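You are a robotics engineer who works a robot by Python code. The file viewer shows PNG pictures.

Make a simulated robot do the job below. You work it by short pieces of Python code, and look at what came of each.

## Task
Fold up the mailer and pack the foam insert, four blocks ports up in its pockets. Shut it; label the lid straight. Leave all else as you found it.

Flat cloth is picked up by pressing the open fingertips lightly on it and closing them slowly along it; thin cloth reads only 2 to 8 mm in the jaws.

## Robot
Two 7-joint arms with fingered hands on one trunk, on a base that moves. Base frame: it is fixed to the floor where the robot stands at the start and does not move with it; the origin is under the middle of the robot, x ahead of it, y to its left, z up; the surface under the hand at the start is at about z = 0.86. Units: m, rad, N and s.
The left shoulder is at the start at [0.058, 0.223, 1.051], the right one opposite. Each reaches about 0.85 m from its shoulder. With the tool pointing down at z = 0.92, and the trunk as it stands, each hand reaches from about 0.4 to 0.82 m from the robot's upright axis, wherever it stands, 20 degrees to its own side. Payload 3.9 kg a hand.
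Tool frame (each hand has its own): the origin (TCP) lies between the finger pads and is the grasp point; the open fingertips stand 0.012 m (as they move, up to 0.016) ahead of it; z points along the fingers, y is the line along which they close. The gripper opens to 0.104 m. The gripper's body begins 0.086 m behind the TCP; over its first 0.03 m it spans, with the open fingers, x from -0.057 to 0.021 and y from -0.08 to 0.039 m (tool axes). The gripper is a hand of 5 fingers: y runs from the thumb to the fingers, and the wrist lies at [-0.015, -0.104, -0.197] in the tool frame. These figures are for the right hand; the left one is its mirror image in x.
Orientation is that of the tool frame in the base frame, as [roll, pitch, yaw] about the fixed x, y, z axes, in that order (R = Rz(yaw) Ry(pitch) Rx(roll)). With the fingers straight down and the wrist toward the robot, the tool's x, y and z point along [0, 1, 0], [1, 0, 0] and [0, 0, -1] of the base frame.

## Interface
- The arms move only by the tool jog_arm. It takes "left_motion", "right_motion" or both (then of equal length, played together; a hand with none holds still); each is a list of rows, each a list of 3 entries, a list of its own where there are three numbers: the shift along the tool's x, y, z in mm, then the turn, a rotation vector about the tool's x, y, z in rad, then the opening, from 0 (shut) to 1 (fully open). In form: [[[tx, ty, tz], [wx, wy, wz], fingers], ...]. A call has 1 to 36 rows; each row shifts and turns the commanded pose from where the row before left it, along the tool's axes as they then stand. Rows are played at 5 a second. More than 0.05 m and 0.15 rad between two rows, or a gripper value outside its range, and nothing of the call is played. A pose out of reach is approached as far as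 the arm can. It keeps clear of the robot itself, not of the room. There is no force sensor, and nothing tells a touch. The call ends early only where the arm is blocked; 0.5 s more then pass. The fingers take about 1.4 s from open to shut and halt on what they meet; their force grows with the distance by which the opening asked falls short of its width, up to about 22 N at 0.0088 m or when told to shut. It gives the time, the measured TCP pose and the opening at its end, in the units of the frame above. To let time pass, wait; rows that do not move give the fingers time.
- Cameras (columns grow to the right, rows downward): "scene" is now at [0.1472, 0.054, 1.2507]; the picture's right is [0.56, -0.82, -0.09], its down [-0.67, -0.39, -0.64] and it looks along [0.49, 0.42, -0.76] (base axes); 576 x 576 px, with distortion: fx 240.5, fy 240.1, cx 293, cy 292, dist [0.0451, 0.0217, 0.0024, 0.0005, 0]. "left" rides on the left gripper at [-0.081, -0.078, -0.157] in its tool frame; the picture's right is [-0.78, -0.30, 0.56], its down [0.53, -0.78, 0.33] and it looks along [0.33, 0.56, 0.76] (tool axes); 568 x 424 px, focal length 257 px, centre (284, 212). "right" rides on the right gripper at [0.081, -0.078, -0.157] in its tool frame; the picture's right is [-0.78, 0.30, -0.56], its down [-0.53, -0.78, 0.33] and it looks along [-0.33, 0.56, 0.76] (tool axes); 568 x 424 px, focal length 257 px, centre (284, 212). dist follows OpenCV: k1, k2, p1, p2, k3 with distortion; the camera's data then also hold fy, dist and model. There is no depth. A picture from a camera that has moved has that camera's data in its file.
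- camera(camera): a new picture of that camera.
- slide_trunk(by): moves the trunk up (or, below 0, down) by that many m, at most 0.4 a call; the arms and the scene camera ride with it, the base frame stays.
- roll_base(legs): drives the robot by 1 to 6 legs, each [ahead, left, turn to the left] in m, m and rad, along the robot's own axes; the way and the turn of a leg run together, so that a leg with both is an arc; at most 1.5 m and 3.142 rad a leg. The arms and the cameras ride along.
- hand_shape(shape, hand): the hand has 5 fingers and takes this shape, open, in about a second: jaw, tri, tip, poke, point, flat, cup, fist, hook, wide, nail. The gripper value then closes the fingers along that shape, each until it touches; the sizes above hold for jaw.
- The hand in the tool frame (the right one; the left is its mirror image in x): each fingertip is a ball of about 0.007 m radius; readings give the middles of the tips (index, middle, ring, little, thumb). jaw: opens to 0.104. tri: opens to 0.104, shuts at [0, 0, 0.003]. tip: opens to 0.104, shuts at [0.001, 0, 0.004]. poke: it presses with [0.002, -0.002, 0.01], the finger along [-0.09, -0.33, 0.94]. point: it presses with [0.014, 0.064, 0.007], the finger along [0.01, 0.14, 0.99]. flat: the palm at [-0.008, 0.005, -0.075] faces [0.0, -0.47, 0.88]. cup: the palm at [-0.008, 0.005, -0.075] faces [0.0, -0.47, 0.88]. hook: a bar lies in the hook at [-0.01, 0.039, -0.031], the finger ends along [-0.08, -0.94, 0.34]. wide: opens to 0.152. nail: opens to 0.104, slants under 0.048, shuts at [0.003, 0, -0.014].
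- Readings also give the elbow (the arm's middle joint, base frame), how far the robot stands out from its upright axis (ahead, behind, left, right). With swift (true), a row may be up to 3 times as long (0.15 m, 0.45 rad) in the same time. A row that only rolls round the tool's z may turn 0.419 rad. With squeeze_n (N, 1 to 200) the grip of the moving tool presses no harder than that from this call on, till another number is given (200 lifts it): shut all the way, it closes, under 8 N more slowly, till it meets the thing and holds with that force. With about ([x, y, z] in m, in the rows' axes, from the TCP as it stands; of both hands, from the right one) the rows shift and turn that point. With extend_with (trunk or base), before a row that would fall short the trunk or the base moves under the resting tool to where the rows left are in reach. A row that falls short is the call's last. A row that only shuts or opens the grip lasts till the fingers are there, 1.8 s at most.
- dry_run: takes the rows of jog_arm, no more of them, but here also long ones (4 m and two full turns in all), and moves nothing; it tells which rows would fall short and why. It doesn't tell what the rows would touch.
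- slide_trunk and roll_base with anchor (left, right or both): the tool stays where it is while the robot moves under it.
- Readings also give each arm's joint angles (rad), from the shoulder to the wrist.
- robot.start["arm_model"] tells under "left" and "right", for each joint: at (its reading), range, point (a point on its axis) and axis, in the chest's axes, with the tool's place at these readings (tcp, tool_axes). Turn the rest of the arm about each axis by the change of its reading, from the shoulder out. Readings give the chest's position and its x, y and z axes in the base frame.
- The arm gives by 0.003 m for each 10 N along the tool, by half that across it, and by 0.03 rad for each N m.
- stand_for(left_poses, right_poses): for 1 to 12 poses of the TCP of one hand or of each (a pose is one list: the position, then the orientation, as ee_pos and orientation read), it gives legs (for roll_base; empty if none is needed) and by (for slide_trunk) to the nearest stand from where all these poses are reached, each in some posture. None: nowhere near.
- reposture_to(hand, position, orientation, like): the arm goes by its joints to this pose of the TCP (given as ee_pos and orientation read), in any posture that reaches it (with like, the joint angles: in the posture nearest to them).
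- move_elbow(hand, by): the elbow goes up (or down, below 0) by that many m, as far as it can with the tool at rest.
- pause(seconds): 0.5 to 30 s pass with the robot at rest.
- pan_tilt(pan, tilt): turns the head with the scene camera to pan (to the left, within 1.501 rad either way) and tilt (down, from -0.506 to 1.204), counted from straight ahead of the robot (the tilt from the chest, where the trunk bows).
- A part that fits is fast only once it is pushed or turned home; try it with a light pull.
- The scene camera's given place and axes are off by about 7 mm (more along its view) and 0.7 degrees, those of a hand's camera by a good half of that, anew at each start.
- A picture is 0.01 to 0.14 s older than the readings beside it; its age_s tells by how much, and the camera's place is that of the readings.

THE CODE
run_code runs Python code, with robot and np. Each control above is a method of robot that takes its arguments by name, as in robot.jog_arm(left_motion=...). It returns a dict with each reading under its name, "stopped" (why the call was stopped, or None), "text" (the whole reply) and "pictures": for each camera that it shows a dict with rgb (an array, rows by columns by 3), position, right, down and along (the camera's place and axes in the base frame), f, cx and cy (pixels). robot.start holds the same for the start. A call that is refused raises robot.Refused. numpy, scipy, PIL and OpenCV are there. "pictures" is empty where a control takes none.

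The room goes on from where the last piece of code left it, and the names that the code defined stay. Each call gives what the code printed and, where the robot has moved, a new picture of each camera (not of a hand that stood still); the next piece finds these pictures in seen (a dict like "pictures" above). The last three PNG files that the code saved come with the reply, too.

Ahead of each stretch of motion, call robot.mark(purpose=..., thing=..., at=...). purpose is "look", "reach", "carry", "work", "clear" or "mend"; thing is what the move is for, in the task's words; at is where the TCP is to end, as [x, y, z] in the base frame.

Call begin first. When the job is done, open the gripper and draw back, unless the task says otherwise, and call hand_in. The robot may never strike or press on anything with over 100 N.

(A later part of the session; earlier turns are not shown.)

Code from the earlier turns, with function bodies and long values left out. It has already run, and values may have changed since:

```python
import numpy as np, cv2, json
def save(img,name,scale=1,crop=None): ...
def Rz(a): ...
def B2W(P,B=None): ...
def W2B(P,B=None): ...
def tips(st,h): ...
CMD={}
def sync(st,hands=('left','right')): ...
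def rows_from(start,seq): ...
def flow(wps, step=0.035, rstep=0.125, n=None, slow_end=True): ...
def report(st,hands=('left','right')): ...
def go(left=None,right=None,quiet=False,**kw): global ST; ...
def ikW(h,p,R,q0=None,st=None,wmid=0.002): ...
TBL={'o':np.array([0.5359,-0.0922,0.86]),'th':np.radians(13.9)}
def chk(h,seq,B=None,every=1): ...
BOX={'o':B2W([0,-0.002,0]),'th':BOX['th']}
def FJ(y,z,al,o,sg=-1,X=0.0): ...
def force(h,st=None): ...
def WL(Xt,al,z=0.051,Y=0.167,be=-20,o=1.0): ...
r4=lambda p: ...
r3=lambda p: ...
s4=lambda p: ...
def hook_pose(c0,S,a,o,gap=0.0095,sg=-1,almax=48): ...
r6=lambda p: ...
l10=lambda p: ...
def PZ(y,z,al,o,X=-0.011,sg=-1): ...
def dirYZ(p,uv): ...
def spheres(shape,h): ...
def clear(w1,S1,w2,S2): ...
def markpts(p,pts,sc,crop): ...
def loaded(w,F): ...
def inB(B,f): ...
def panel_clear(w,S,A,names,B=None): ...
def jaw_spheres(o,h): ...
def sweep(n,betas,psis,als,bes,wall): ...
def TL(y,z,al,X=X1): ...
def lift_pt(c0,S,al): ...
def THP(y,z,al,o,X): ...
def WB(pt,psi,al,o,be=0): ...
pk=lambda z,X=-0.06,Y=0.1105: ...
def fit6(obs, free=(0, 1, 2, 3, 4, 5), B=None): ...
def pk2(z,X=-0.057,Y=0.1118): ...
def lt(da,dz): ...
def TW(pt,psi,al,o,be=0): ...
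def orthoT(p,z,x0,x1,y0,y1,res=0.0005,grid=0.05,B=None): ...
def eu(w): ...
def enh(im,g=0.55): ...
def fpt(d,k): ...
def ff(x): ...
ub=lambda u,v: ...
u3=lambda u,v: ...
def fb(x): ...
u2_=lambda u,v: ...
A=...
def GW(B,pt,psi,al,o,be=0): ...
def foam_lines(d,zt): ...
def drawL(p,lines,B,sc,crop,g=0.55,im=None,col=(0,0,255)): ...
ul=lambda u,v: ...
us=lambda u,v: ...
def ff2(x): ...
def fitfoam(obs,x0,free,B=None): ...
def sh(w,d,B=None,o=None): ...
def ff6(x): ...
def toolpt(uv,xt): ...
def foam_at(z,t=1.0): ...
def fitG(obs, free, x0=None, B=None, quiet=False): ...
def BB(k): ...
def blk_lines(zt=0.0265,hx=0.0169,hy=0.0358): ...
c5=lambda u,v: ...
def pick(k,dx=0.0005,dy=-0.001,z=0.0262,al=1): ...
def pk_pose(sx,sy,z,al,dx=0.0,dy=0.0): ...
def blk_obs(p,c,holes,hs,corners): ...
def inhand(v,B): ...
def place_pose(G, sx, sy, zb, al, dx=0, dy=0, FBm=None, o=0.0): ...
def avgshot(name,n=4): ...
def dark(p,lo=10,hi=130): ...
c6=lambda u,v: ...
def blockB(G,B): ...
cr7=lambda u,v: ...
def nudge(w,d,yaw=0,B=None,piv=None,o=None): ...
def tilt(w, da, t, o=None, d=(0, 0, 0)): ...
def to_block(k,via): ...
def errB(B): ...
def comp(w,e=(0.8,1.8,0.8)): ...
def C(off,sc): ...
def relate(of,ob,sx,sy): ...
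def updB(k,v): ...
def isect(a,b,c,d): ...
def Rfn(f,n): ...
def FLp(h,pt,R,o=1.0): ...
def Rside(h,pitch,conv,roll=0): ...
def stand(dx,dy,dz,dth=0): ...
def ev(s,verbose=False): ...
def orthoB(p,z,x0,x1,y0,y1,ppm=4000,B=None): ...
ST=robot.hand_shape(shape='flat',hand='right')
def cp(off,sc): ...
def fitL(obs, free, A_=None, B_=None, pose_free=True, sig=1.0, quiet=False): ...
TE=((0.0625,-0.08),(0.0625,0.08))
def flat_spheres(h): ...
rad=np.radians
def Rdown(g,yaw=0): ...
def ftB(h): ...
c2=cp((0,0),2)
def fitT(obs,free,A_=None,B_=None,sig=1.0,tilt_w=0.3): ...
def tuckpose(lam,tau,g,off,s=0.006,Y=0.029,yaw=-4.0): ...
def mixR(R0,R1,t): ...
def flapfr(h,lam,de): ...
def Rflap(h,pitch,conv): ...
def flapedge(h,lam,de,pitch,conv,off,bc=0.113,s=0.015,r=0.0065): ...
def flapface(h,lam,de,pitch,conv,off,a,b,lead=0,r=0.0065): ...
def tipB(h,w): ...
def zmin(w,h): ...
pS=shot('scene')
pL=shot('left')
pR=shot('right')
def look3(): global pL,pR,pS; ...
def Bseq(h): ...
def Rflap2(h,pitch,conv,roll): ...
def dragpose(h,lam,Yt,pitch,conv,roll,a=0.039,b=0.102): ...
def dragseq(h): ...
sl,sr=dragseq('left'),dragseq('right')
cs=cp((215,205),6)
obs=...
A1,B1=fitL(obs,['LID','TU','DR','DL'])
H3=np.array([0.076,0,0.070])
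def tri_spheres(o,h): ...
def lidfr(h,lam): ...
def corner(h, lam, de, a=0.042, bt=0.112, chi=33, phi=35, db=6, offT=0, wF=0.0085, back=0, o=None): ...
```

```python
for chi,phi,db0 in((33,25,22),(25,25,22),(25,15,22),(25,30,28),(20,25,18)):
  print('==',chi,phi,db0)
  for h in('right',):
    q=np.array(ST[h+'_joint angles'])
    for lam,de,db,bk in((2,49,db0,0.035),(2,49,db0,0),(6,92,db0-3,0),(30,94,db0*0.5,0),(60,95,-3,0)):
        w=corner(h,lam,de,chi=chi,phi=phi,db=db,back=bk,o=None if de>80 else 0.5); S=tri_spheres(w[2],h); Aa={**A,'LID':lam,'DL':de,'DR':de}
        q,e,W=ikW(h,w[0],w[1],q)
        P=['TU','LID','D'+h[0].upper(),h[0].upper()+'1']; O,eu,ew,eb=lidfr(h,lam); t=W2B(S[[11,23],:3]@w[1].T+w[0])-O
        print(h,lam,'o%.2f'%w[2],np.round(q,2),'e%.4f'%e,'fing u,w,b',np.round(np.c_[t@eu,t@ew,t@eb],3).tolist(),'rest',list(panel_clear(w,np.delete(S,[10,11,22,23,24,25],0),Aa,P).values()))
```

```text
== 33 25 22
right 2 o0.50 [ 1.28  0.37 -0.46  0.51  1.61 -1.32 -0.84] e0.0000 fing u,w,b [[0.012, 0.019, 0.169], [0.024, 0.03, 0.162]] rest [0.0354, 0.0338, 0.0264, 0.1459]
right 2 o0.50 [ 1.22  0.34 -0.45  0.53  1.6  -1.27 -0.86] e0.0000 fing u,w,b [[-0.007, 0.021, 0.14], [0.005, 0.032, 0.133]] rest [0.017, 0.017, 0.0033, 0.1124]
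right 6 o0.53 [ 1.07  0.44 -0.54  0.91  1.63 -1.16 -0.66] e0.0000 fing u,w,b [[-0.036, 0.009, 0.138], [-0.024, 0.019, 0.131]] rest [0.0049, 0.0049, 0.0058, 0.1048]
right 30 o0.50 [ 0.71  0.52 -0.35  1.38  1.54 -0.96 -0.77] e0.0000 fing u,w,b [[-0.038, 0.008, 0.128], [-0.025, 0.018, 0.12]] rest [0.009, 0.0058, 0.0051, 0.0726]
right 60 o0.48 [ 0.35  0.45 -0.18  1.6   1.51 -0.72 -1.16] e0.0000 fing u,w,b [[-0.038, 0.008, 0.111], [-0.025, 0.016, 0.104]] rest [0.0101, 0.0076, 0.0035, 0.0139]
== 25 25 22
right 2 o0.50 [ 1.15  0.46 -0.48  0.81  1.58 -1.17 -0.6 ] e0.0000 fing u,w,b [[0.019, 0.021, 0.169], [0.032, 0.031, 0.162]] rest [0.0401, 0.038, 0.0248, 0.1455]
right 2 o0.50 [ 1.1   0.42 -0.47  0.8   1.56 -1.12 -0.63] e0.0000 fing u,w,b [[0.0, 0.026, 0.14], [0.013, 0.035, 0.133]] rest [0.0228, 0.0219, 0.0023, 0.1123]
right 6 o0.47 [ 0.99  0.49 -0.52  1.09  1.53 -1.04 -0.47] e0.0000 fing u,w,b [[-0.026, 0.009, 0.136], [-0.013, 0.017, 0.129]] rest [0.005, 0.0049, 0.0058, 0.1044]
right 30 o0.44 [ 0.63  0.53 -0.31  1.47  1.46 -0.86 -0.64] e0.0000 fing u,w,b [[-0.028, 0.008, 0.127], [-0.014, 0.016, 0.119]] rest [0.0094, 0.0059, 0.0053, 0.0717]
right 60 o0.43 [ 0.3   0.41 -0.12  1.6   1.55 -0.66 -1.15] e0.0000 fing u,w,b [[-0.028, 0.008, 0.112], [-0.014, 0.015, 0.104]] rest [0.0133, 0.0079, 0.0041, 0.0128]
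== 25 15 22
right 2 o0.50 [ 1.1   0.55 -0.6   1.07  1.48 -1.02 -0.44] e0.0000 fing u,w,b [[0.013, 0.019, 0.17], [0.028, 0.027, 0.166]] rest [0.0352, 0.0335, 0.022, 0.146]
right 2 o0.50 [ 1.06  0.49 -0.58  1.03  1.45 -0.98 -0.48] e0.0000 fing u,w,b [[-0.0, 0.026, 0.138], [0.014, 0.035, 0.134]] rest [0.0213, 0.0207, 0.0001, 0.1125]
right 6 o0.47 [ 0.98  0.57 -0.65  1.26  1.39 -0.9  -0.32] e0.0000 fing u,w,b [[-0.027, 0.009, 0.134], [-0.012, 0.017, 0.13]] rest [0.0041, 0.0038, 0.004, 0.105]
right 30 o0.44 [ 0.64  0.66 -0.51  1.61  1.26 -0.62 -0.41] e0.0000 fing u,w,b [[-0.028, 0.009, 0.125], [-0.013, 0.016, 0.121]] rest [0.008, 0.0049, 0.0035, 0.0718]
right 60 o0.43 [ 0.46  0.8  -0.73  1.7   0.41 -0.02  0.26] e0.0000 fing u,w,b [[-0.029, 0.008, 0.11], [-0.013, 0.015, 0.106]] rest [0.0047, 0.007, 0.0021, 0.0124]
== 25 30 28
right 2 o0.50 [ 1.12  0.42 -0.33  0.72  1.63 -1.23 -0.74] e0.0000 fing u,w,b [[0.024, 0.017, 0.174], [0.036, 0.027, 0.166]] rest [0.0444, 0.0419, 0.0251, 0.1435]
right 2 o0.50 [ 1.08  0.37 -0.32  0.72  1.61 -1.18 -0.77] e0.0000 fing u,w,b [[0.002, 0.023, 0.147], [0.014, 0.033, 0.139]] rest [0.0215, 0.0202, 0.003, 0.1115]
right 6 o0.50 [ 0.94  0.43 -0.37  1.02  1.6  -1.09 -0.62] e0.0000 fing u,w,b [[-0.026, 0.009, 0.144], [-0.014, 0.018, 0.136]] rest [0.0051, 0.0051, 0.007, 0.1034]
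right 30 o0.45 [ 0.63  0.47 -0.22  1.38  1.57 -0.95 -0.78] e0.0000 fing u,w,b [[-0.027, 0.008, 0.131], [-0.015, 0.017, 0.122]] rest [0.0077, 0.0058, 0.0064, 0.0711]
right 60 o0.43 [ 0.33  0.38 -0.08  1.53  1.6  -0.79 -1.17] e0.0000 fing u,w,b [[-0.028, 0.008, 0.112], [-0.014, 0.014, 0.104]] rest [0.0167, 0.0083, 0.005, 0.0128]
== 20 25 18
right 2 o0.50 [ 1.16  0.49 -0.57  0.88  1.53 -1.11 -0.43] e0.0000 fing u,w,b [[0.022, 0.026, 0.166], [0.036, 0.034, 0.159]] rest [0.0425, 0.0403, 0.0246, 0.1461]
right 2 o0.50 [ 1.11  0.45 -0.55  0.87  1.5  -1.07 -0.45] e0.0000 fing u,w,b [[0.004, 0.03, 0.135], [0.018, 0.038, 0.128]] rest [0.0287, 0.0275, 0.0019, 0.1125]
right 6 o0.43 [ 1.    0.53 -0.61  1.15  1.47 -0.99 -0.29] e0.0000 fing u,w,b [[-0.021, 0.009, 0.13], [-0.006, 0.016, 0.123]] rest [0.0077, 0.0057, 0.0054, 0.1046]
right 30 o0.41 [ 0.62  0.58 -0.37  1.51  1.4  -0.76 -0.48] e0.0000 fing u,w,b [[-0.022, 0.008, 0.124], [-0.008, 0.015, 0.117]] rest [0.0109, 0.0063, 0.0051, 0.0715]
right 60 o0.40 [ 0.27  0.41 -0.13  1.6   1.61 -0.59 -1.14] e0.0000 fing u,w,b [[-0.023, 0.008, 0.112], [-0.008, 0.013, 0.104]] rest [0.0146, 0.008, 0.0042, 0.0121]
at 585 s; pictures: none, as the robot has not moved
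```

```python
def cornerF(h,lam,de,db,o=0.47,offT=0,wF=0.008,bt=0.112,back=0):
    # fixed opening: the thumb's place on the flap follows from the finger's lying on the lid
    a=0.042
    for i in range(4):
        oo=corner(h,lam,de,a=a,bt=bt,chi=25,phi=27,db=db,wF=wF)[2]; a+=(o-oo)*0.104*0.87
    return corner(h,lam,de,a=a,bt=bt,chi=25,phi=27,db=db,offT=offT,o=o,back=back),a
OC=0.47
robot.mark(purpose='mend',thing='lid dust flaps',at=list(map(float,corner('left',1.5,49,chi=25,phi=27,db=20,o=OC)[0])))
keep={h:list(CMD[h]) for h in CMD}
ST=robot.hand_shape(shape='tri',hand='left'); ST=robot.hand_shape(shape='tri',hand='right')
print(ST['left_fingertips'],ST['right_fingertips'],ST['stopped']); report(ST)
sync(ST); CMD['left'][2]=1.0; CMD['right'][2]=1.0
SQ={}
for h in('left','right'):
    sg=1 if h=='left' else -1; w0=CMD[h]
    pre=corner(h,1.5,49,chi=25,phi=27,db=20,o=OC,offT=-14,back=0.025); near=corner(h,1.5,49,chi=25,phi=27,db=20,o=OC,offT=-6)
    v1=[B2W((-0.03,sg*0.16,0.225)),mixR(w0[1],pre[1],0.45),0.7]; v2=[B2W((0.04,sg*0.168,0.24)),mixR(w0[1],pre[1],0.85),OC]
    SQ[h]=flow([w0,v1,v2,pre,near],n=12)
    print(h,len(SQ[h]),np.round(W2B(pre[0]),3),[min(panel_clear(w,tri_spheres(w[2],h),A,['TU','LID','DL','DR','L1','R1']).values()) for w in SQ[h]])
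    chk(h,SQ[h],every=3)
print([round(cornerF('left',l,94,db)[1],4) for l,db in((5,18),(30,10),(60,0))])
```

```text
[[-0.0098, 0.0589, 0.0027], [0.0073, 0.0586, 0.0041], [0.0251, -0.0072, -0.0563], [0.0368, -0.0087, -0.0609], [0.0001, -0.0598, 0.0015]] [[0.009, 0.0613, 0.0021], [-0.0089, 0.0611, 0.0033], [-0.0247, -0.0072, -0.052], [-0.038, -0.0081, -0.054], [0.0086, -0.0507, 0.0041]] None
left tcpB [-0.0786  0.0938  0.1858] err mm [ 0.9 -0.2 -1.1] rot [ 0.001 -0.004 -0.   ] open 0.1021 idx [-0.0373  0.0876  0.143 ] thb [-0.1123  0.0965  0.2351] q [ 0.89  0.79 -1.13  1.87  1.26 -0.5   2.31]
right tcpB [-0.0799 -0.0951  0.1869] err mm [0.1 0.2 0. ] rot [-0.005 -0.005 -0.001] open 0.0978 idx [-0.0379 -0.0897  0.1416] thb [-0.1013 -0.0946  0.2338] q [ 0.98  0.94 -1.09  1.4   2.32 -0.96  1.14]
left 15 [0.08  0.154 0.217] [0.045, 0.0318, 0.0235, 0.0172, 0.0149, 0.0146, 0.0131, 0.019, 0.0275, 0.0354, 0.0417, 0.0352, 0.0266, 0.0184, 0.006]
0 [ 0.61  0.64 -0.69  1.86  1.22 -0.81  2.03] e0.0000 el [-0.4   0.63  0.17] wr [-0.18  0.44  0.26]
3 [ 0.72  0.71 -0.66  1.82  1.3  -0.9   1.61] e0.0000 el [-0.39  0.65  0.2 ] wr [-0.16  0.48  0.3 ]
6 [ 0.9   0.77 -0.79  1.73  1.33 -0.86  1.25] e0.0000 el [-0.36  0.66  0.24] wr [-0.13  0.49  0.33]
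9 [ 1.02  0.72 -0.85  1.62  1.29 -0.85  0.87] e0.0000 el [-0.34  0.65  0.26] wr [-0.11  0.49  0.35]
12 [ 1.07  0.58 -0.84  1.4   1.24 -0.8   0.36] e0.0000 el [-0.31  0.62  0.26] wr [-0.06  0.47  0.35]
14 [ 1.04  0.53 -0.88  1.37  1.17 -0.73  0.33] e0.0000 el [-0.31  0.6   0.25] wr [-0.06  0.44  0.32]
right 15 [ 0.08  -0.154  0.217] [0.0459, 0.0329, 0.0244, 0.0178, 0.0153, 0.0147, 0.0132, 0.0191, 0.0276, 0.0355, 0.0418, 0.0352, 0.0266, 0.0184, 0.006]
0 [ 0.73  0.76 -0.53  1.36  1.91 -1.23  1.21] e0.0000 el [-0.39 -0.22  0.21] wr [-0.1  -0.17  0.26]
3 [ 0.89  0.74 -0.55  1.18  1.86 -1.32  0.78] e0.0000 el [-0.36 -0.21  0.24] wr [-0.07 -0.2   0.3 ]
6 [ 1.04  0.69 -0.59  1.03  1.8  -1.32  0.36] e0.0000 el [-0.34 -0.2   0.27] wr [-0.04 -0.2   0.33]
9 [ 1.15  0.6  -0.59  0.88  1.72 -1.3  -0.07] e0.0000 el [-0.31 -0.17  0.29] wr [-0.01 -0.19  0.35]
12 [ 1.27  0.39 -0.47  0.53  1.57 -1.26 -0.64] e0.0000 el [-0.27 -0.12  0.31] wr [ 0.03 -0.16  0.35]
14 [ 1.18  0.38 -0.47  0.64  1.56 -1.18 -0.67] e0.0000 el [-0.28 -0.11  0.28] wr [ 0.02 -0.14  0.32]
[np.float64(0.0426), np.float64(0.0451), np.float64(0.0466)]
at 587 s; pictures: scene, left
```

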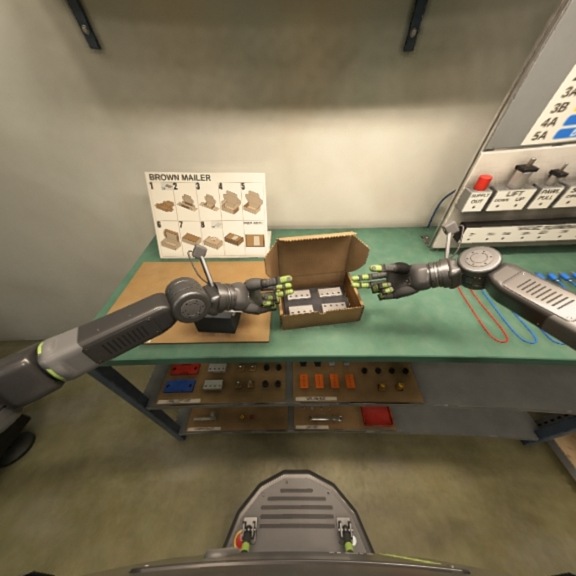

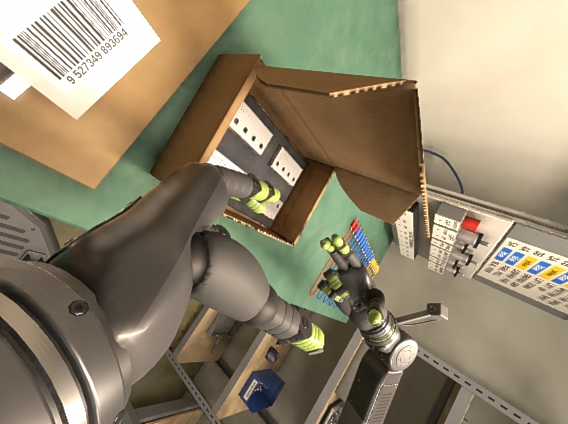

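```python
OC=0.45
for h in('left','right'):
    sg=1 if h=='left' else -1; w0=CMD[h]
    pre=corner(h,1.5,49,chi=25,phi=27,db=20,o=OC,offT=-14,back=0.022); near=corner(h,1.5,49,chi=25,phi=27,db=20,o=OC,offT=-6)
    v1=[B2W((-0.04,sg*0.162,0.228)),mixR(w0[1],pre[1],0.45),0.55]; v2=[B2W((0.035,sg*0.168,0.238)),mixR(w0[1],pre[1],0.85),OC]
    SQ[h]=flow([w0,v1,v2,pre,near],n=14)
    print(h,len(SQ[h]),[min(panel_clear(w,tri_spheres(w[2],h),A,['TU','LID','DL','DR','L1','R1']).values()) for w in SQ[h]])
print(robot.dry_run(left_motion=rows_from(CMD['left'],SQ['left']),right_motion=rows_from(CMD['right'],SQ['right']))['text'][:200])
robot.mark(purpose='mend',thing='lid dust flaps',at=list(map(float,SQ['left'][-1][0])))
go(left=SQ['left'],right=SQ['right'])
def lidc(h,lam,B=None):
    O,eu,ew,eb=lidfr(h,lam); t=W2B(tips(ST,h),B)[[0,1,4]]-O; return np.round(np.c_[t@eu,t@ew,t@eb],4).tolist()
print(lidc('left',1.5),lidc('right',1.5)); print(ST['left_fingertips'],ST['right_fingertips']); look3()
```

```text
left 15 [0.0471, 0.037, 0.0313, 0.0278, 0.029, 0.0311, 0.0271, 0.0243, 0.0264, 0.0322, 0.0387, 0.035, 0.025, 0.0185, 0.006]
right 15 [0.0481, 0.0381, 0.0322, 0.0285, 0.0295, 0.0313, 0.0271, 0.0243, 0.0265, 0.0323, 0.0387, 0.035, 0.0249, 0.0185, 0.006]
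every row is in reach
left fingertips at the last pose, as now bent (base frame): [[0.579, 0.203, 1.078], [0.583, 0.218, 1.071], [0.508, 0.264, 1.09], [0.507, 0.277, 1.089], [0.47, 0.218, 1.033]]
righ
left tcpB [0.0762 0.1362 0.1969] err mm [-0.7  1.8  1.6] rot [-0.     0.002  0.006] open 0.0461 idx [0.0988 0.1162 0.2084] thb [0.0509 0.1467 0.1834] q [ 1.24  0.63 -1.25  1.39  1.29 -0.53  0.48]
right tcpB [ 0.0775 -0.135   0.1954] err mm [ 0.7 -0.5  0.1] rot [ 0.006 -0.003 -0.006] open 0.0469 idx [ 0.0992 -0.1146  0.2069] thb [ 0.0518 -0.1453  0.1812] q [ 1.25  0.49 -0.9   0.66  1.98 -1.04 -0.7 ]
[[0.0092, 0.0265, 0.1378], [0.022, 0.035, 0.1295], [0.0397, -0.0221, 0.114]] [[0.0076, 0.0268, 0.1363], [0.0212, 0.0358, 0.1291], [0.0383, -0.0213, 0.1118]]
[[-0.0078, 0.0312, 0.0036], [0.0096, 0.0307, 0.0044], [0.0248, -0.007, -0.0552], [0.0379, -0.0086, -0.0623], [0.0002, -0.0304, 0.0029]] [[0.0085, 0.0305, 0.0039], [-0.0093, 0.0304, 0.0033], [-0.0255, -0.0069, -0.0558], [-0.0372, -0.0082, -0.0612], [-0.0001, -0.031, 0.0033]]
at 593 s; pictures: scene, right, left, l.png, r.png, s.png
```

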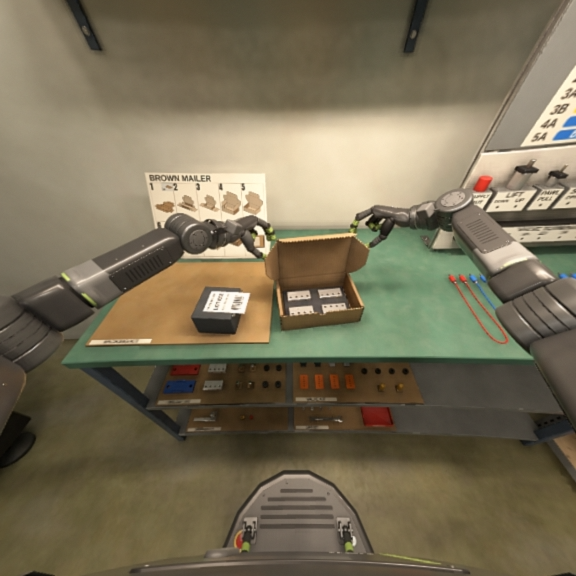

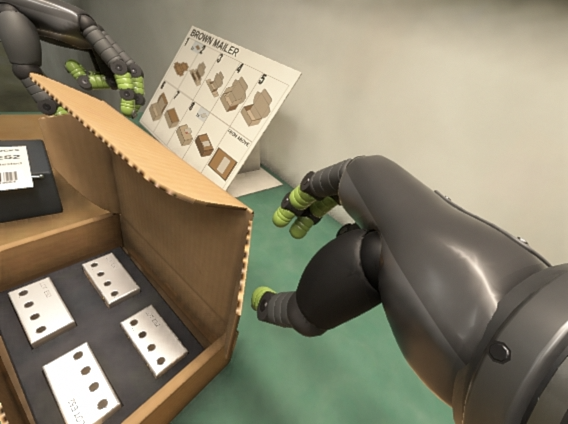

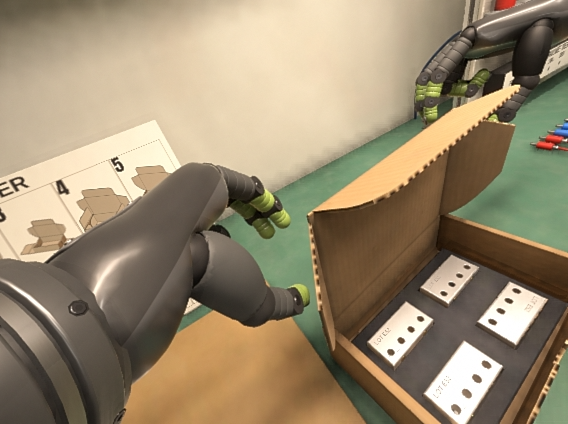

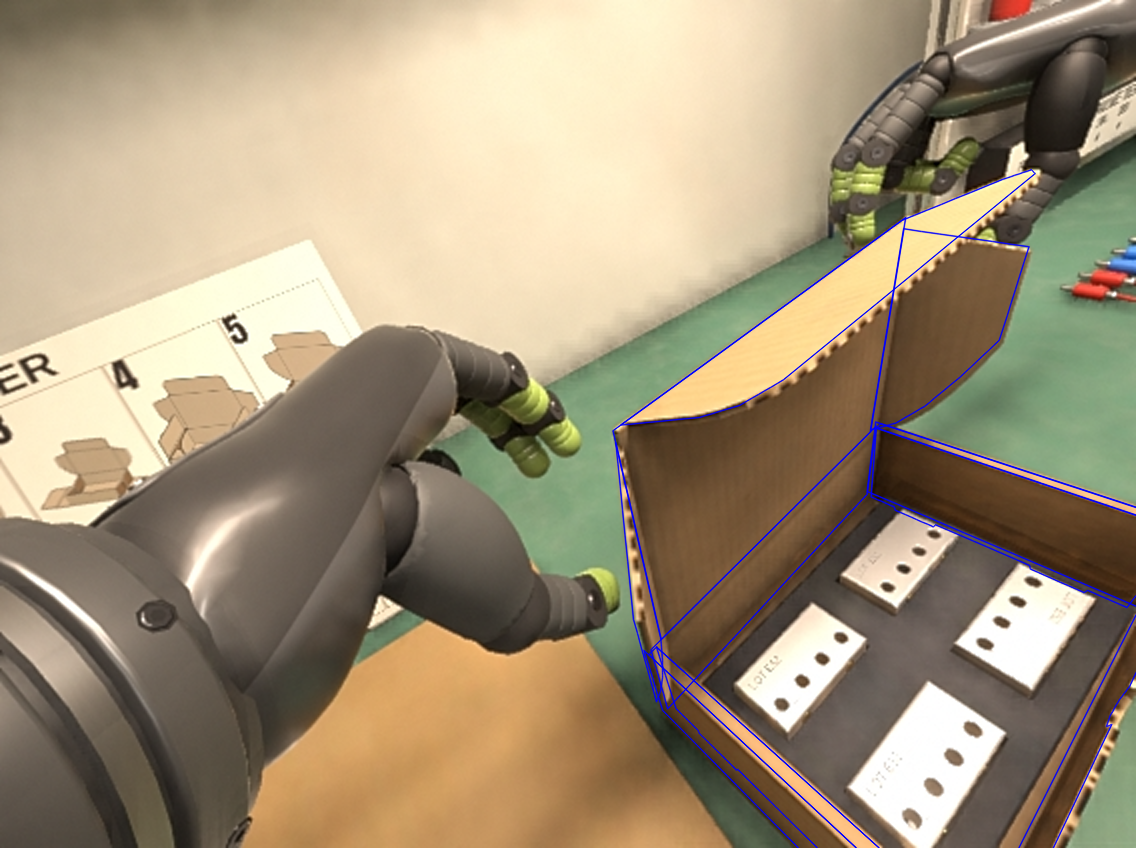

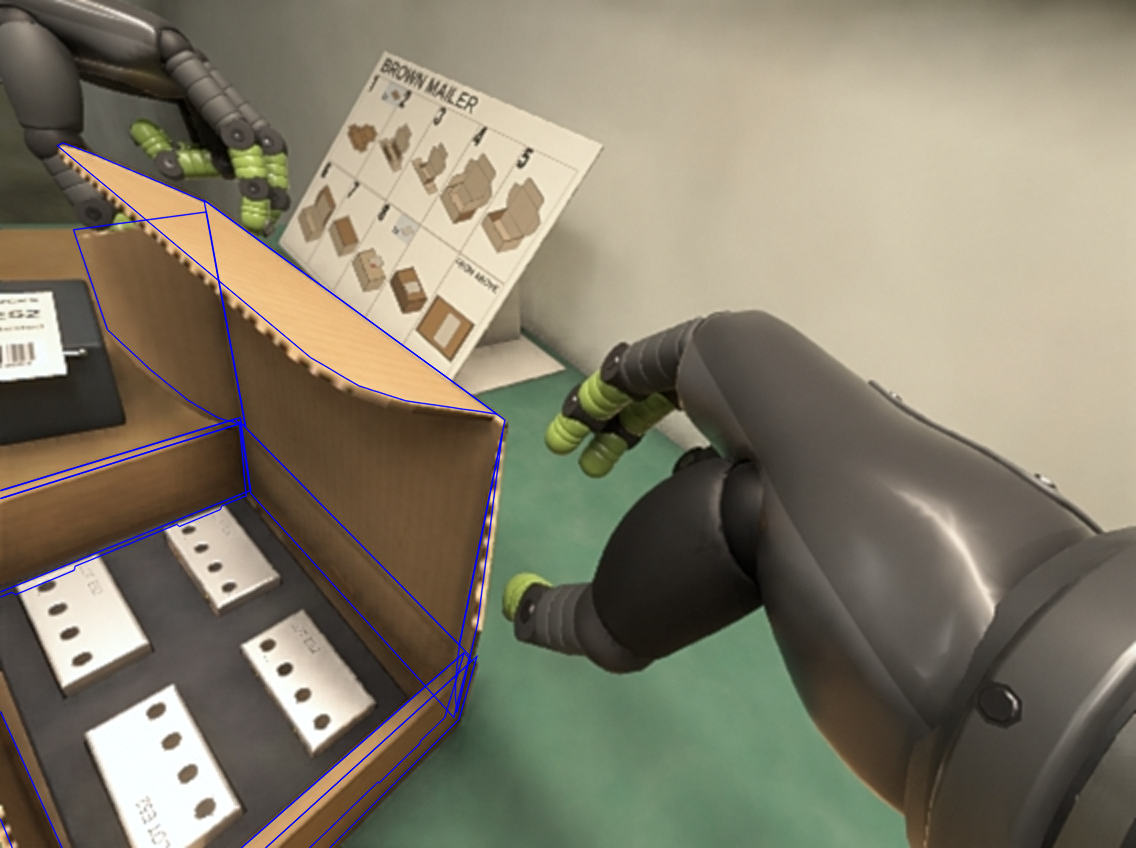

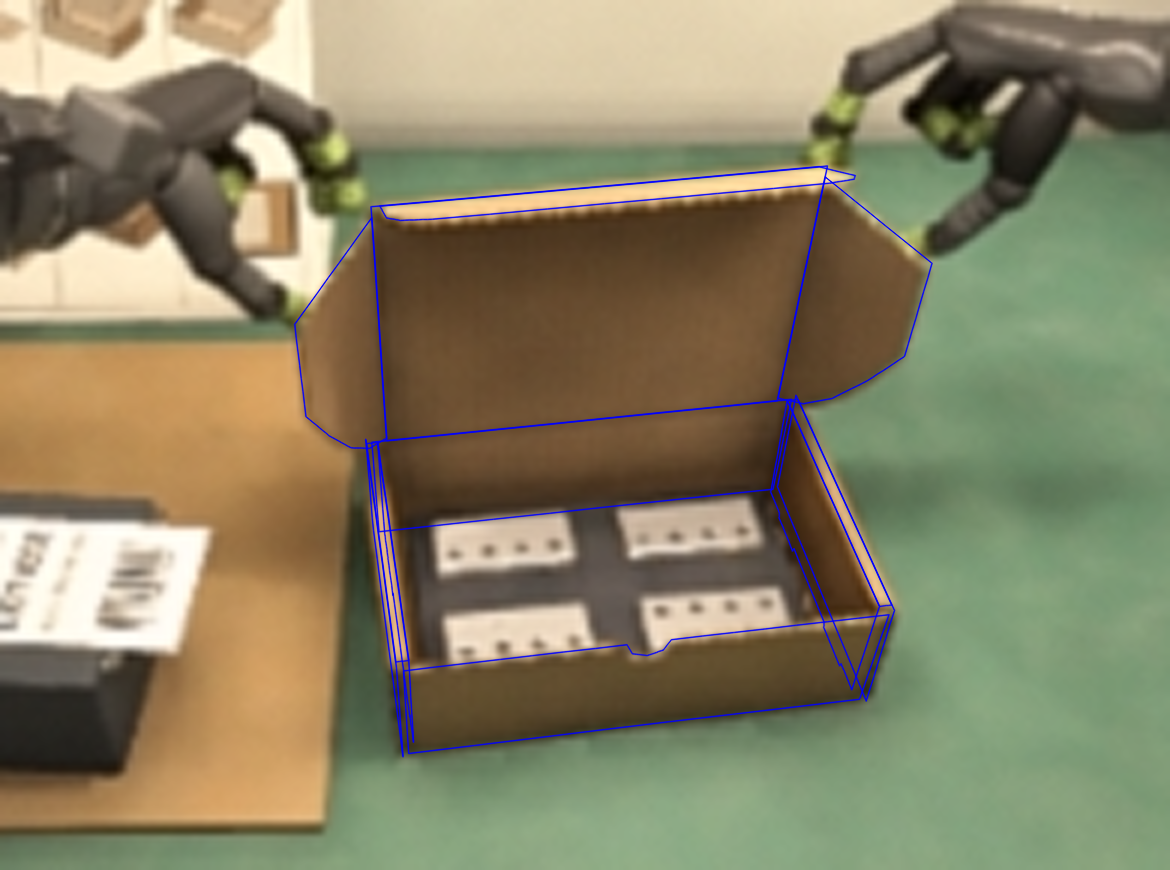

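```python
def seq1(h):
    s=[corner(h,l,d,a=a,chi=25,phi=27,db=20,offT=of,o=OC) for l,d,a,of in((1.5,52,.0455,0.5),(2.5,62,.0445,1.5),(3.5,73,.043,2),(4.5,84,.0415,2.5),(5.5,93,.0405,2.5))]
    s+=[cornerF(h,l,94,db,o=OC,offT=2.5,wF=0.007,bt=bt)[0] for l,db,bt in((9,19,.111),(15,17.5,.110),(21,16,.109),(27,14,.109),(33,12,.109))]
    return s
sl,sr=seq1('left'),seq1('right')
for w in sl: print(np.round(W2B(w[0]),4))
robot.mark(purpose='work',thing='lid',at=list(map(float,sl[-1][0])))
go(left=sl,right=sr)
print(lidc('left',32),lidc('right',32)); print(ST['left_fingertips'],ST['right_fingertips']); A.update(LID=32,DL=94,DR=94); look3()
```

```text
[0.0681 0.1302 0.1951]
[0.0609 0.123  0.1947]
[0.0556 0.1147 0.1942]
[0.052  0.1062 0.1938]
[0.0498 0.0997 0.1933]
[0.0418 0.0988 0.1899]
[0.0296 0.0987 0.1839]
[0.0184 0.0985 0.1767]
[0.0078 0.0983 0.169 ]
[-0.0019  0.0981  0.1603]
left tcpB [-0.0026  0.0988  0.1616] err mm [-0.7  0.7  1.3] rot [-0.002  0.002  0.002] open 0.0473 idx [0.0139 0.0782 0.1804] thb [-0.0203  0.11    0.1394] q [ 0.8   0.61 -1.02  1.81  0.15 -0.54  0.96]
right tcpB [-0.0025 -0.1011  0.1616] err mm [-0.7 -3.   1.3] rot [ 0.002  0.003 -0.   ] open 0.0478 idx [ 0.0137 -0.0795  0.1806] thb [-0.0206 -0.1123  0.1388] q [ 0.76  0.78 -0.76  1.46  1.99 -0.52 -0.87]
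[[-0.0288, 0.0058, 0.1265], [-0.0156, 0.0135, 0.1181], [0.003, -0.0449, 0.1099]] [[-0.0275, 0.0058, 0.1268], [-0.0129, 0.0131, 0.1191], [0.0053, -0.0455, 0.1095]]
[[-0.0078, 0.0312, 0.0036], [0.0096, 0.0307, 0.0044], [0.0248, -0.007, -0.0552], [0.0379, -0.0086, -0.0623], [0.0002, -0.0304, 0.0029]] [[0.0087, 0.0316, 0.0038], [-0.0093, 0.0304, 0.0033], [-0.0255, -0.0069, -0.0558], [-0.0372, -0.0082, -0.0612], [-0.0001, -0.031, 0.0033]]
at 596 s; pictures: scene, right, left, l.png, r.png, s.png
```

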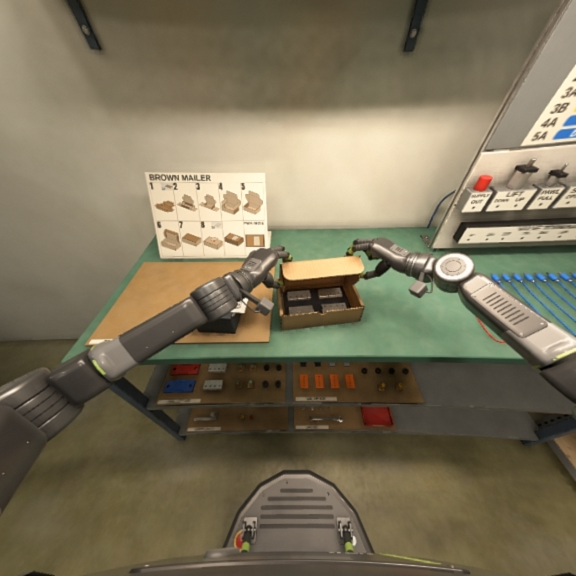

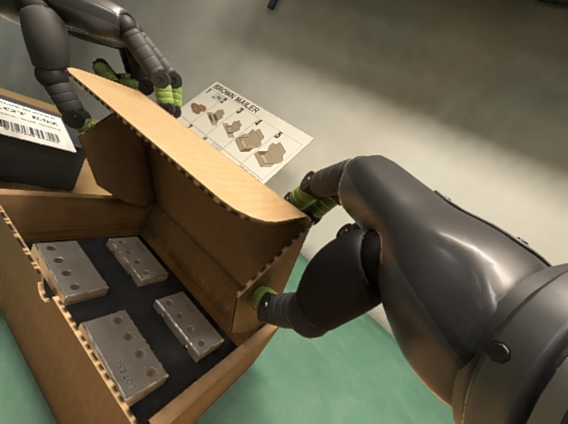

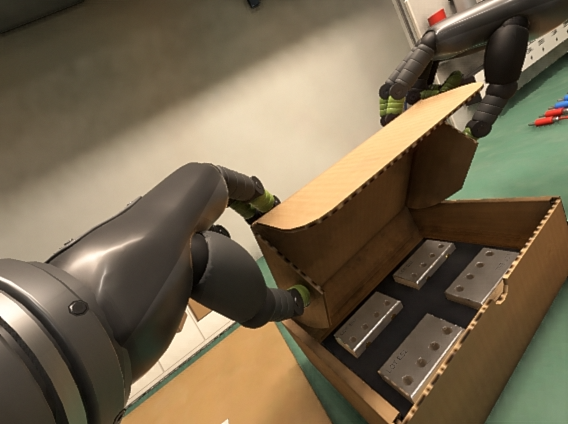

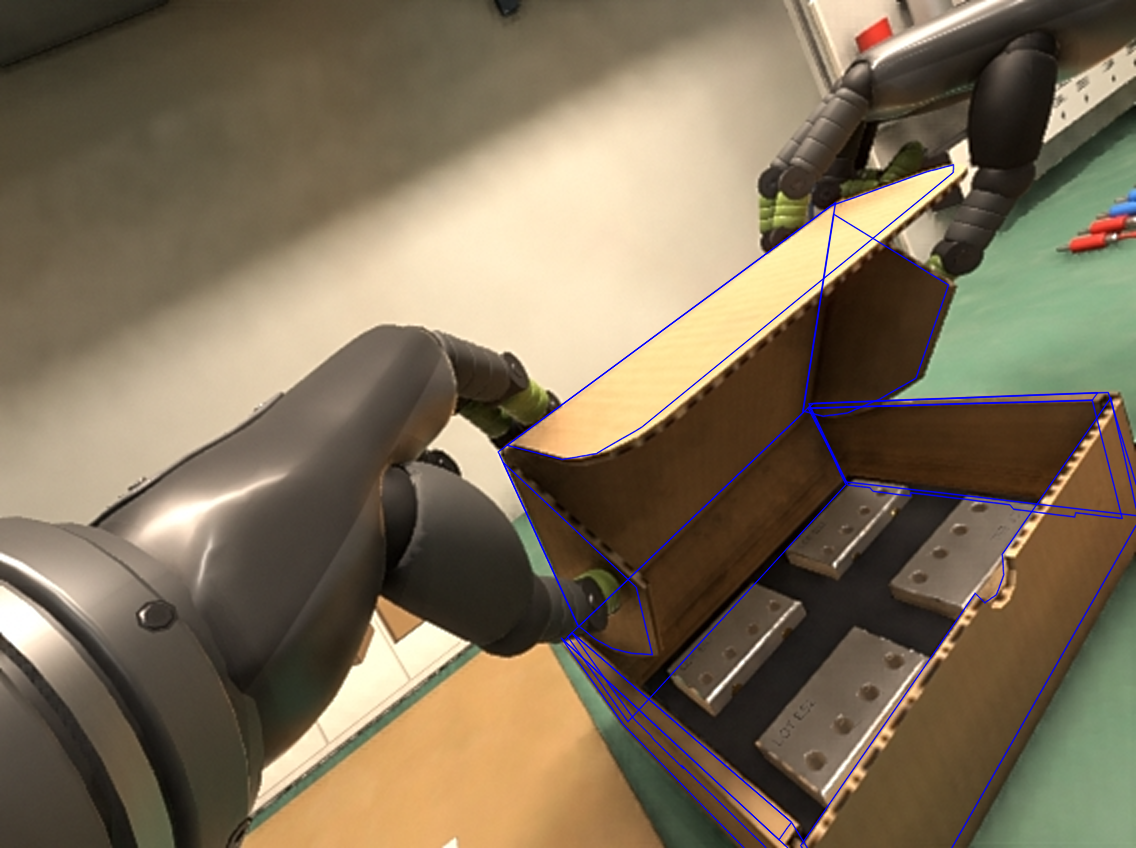

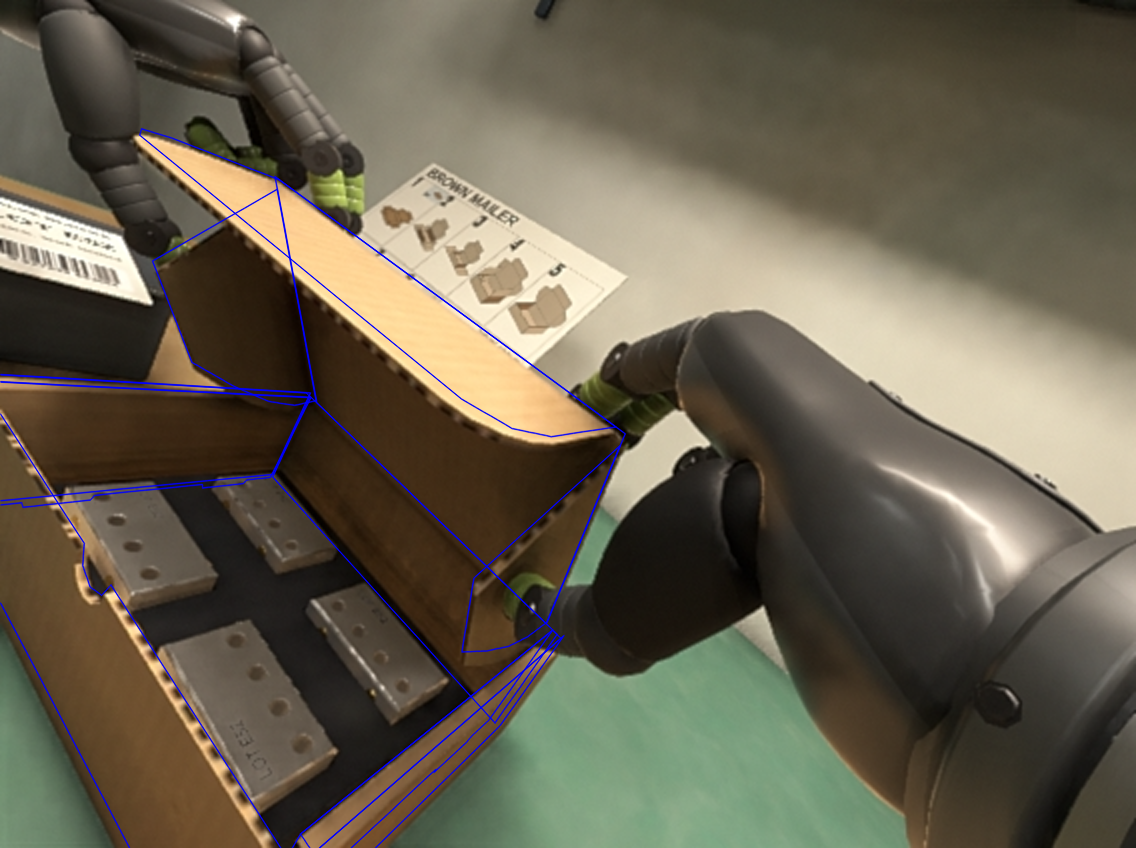

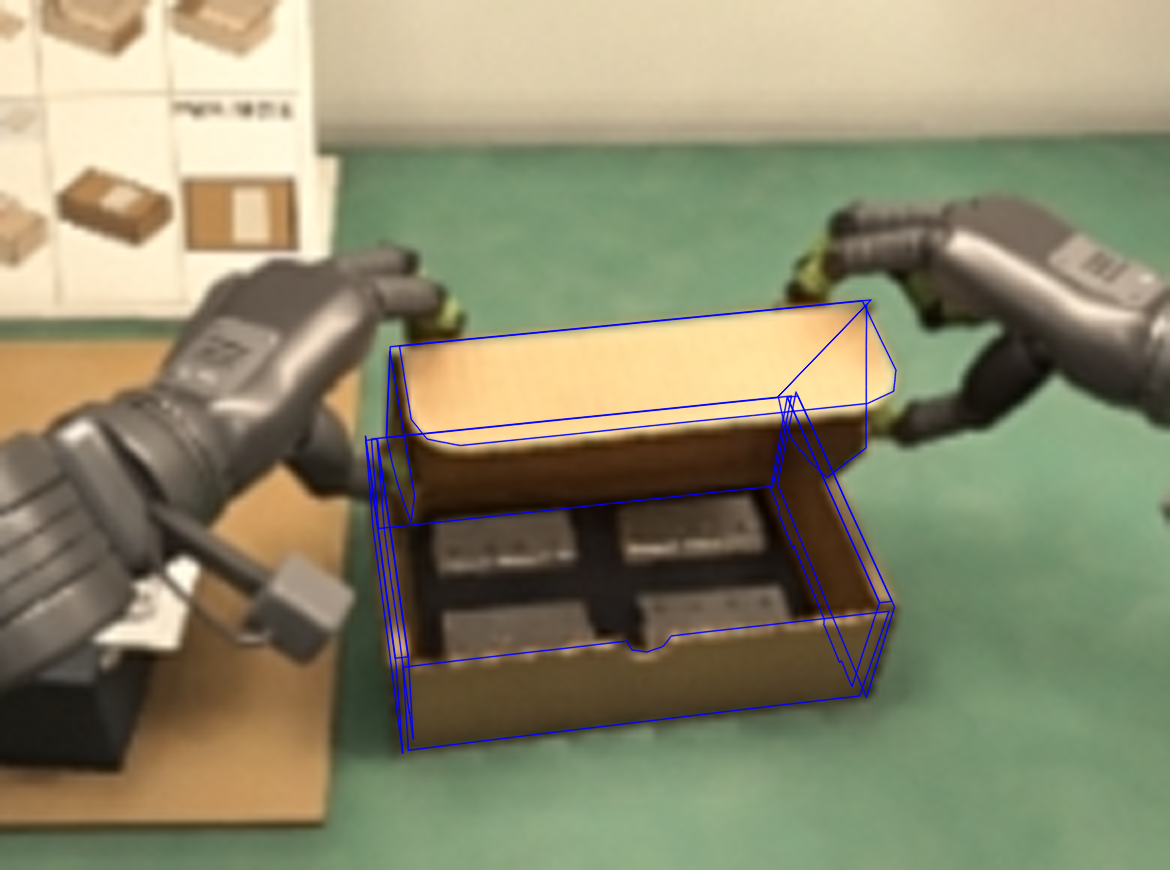

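```python
BOX.update(o=B2W((-0.0025,0,0))); A.update(TU=64)
def seq2(h): return [cornerF(h,l,94,db,o=OC,offT=2.5,wF=0.007,bt=bt)[0] for l,db,bt in((37,10,.109),(42.5,8,.110),(48,6,.111),(53,4,.112),(57,2.5,.113),(59,2,.113))]
sl,sr=seq2('left'),seq2('right')
for l,a,b in zip((37,42.5,48,53,57,59),sl,sr):
    Sa,Sb=tri_spheres(OC,'left'),tri_spheres(OC,'right'); P=W2B(Sa[:,:3]@a[1].T+a[0],TBL); over=(P[:,1]+Sa[:,3]>0.35)
    print(round(float(clear(a,Sa,b,Sb)),3),panel_clear(a,Sa,{**A,'LID':l},['TU','L1','F']),'low over dispenser',(P[over,2]-Sa[over,3]).min().round(3))
print(robot.dry_run(left_motion=rows_from(CMD['left'],sl),right_motion=rows_from(CMD['right'],sr))['text'][:100])
robot.mark(purpose='work',thing='lid',at=list(map(float,sl[-1][0])))
go(left=sl,right=sr)
print(lidc('left',58),lidc('right',58)); A.update(LID=58); look3()
```

```text
0.139 {'TU': 0.0099, 'L1': 0.0489, 'F': 0.0708} low over dispenser 0.181
0.138 {'TU': 0.0109, 'L1': 0.0394, 'F': 0.0588} low over dispenser 0.165
0.138 {'TU': 0.0119, 'L1': 0.0293, 'F': 0.0466} low over dispenser 0.147
0.137 {'TU': 0.0131, 'L1': 0.0197, 'F': 0.0354} low over dispenser 0.13
0.137 {'TU': 0.0137, 'L1': 0.0119, 'F': 0.0265} low over dispenser 0.116
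0.137 {'TU': 0.0137, 'L1': 0.0077, 'F': 0.0219} low over dispenser 0.108
every row is in reach
left fingertips at the last pose, as now bent (base frame): [[0.453, 0.125, 0.
left tcpB [-0.0338  0.0982  0.1169] err mm [-1.   0.7  1.3] rot [-0.001  0.007  0.002] open 0.0475 idx [-0.0229  0.0765  0.138 ] thb [-0.0461  0.1104  0.0897] q [ 0.42  0.48 -0.83  1.83 -0.51 -0.41  1.02]
right tcpB [-0.032  -0.099   0.1167] err mm [ 0.8 -1.5  1.1] rot [ 0.004  0.002 -0.003] open 0.0474 idx [-0.0207 -0.0772  0.1387] thb [-0.0438 -0.1114  0.0896] q [ 0.36  0.64 -0.4   1.56  2.1  -0.47 -1.47]
[[-0.0305, 0.0052, 0.1199], [-0.0159, 0.0125, 0.111], [0.0034, -0.048, 0.114]] [[-0.0298, 0.007, 0.1184], [-0.0146, 0.0131, 0.1107], [0.0044, -0.0469, 0.112]]
at 598 s; pictures: scene, right, left, l.png, r.png, s.png
```

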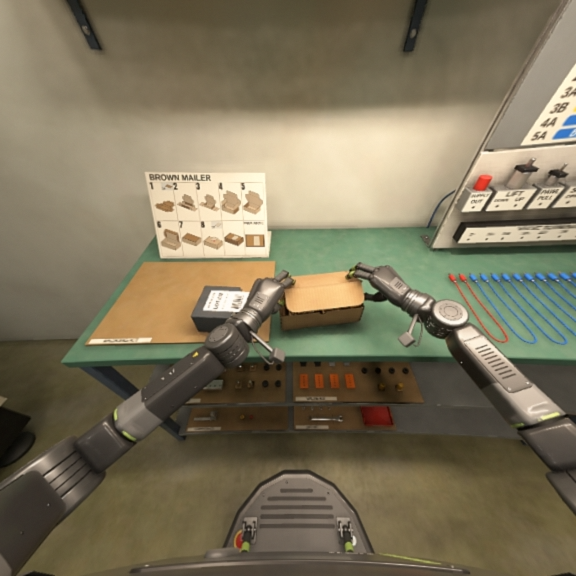

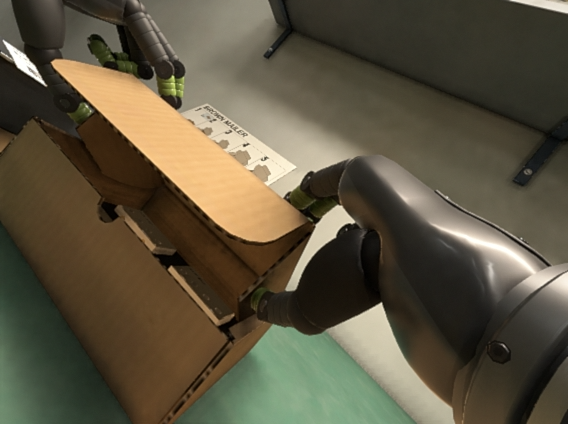

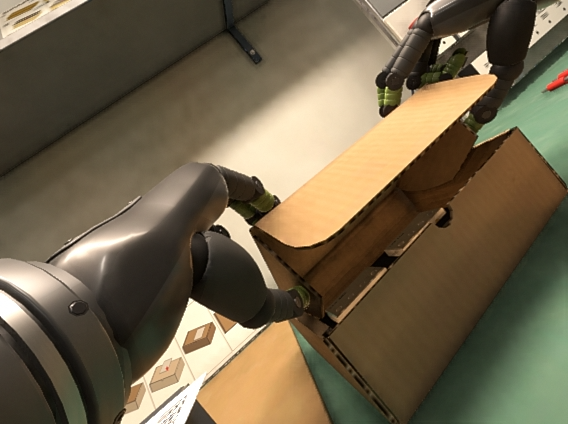

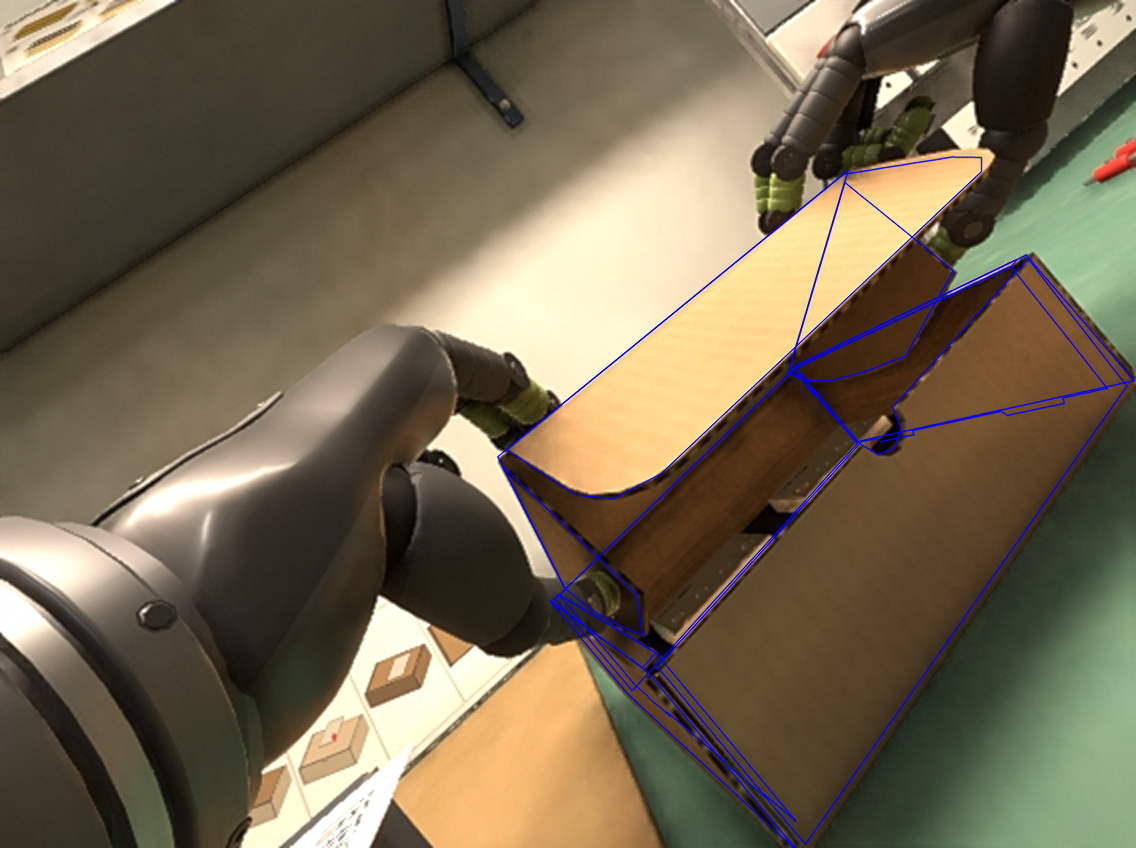

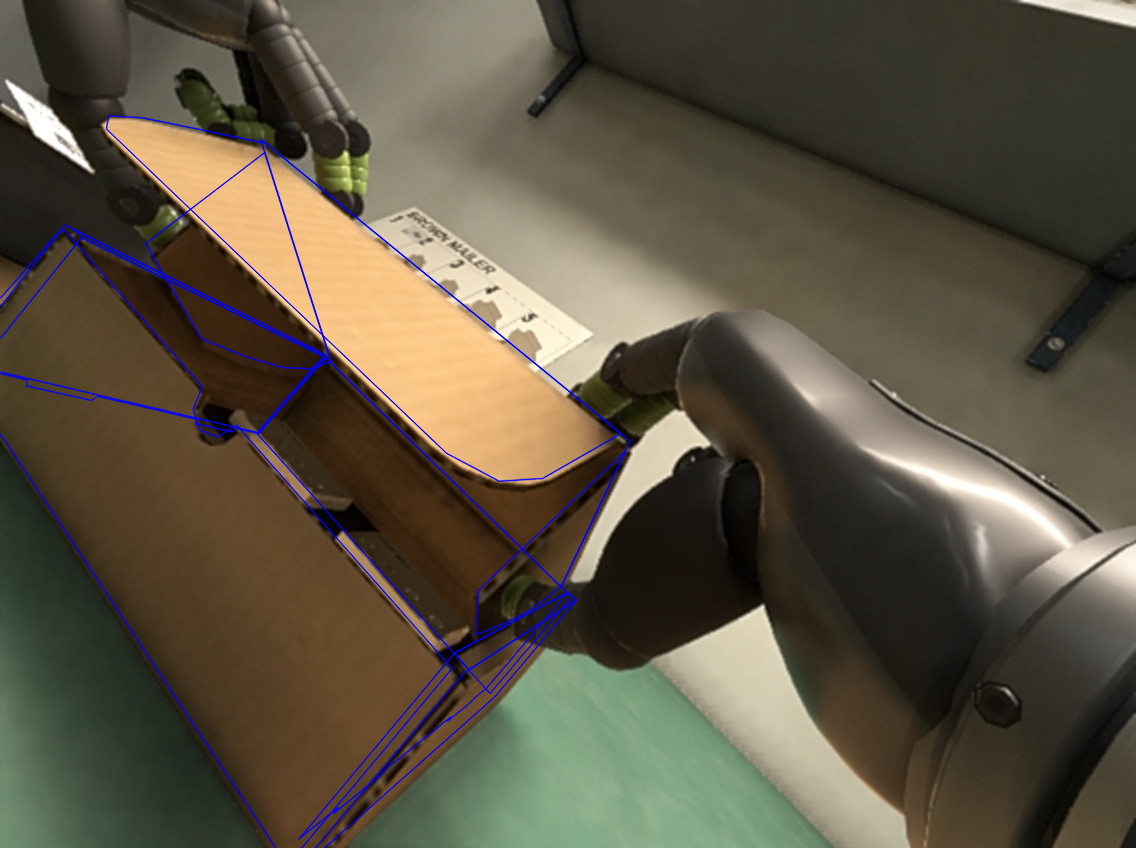

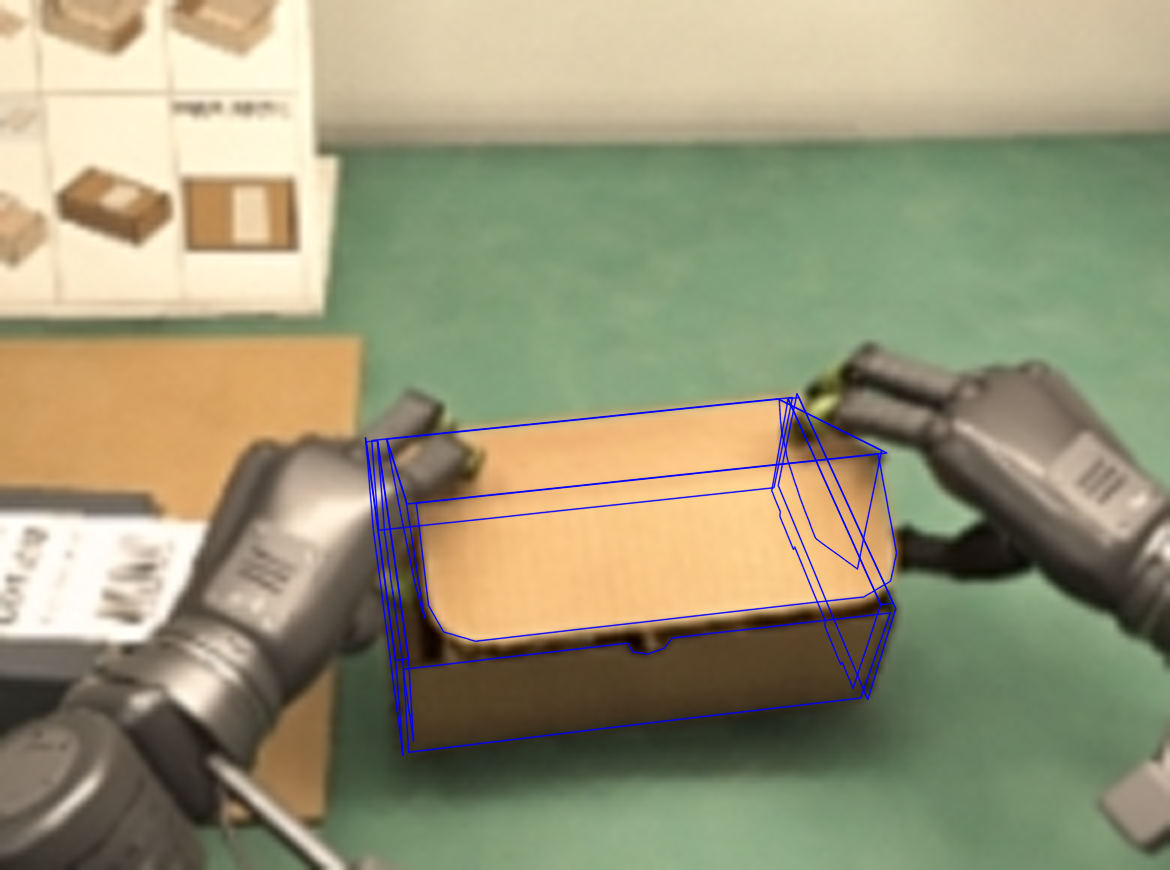

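```python
save(pL['rgb'],'l.png',4,(235,55,568,424)); save(pR['rgb'],'r.png',4,(0,40,333,424))
```

```text
at 598 s; pictures: l.png, r.png
```

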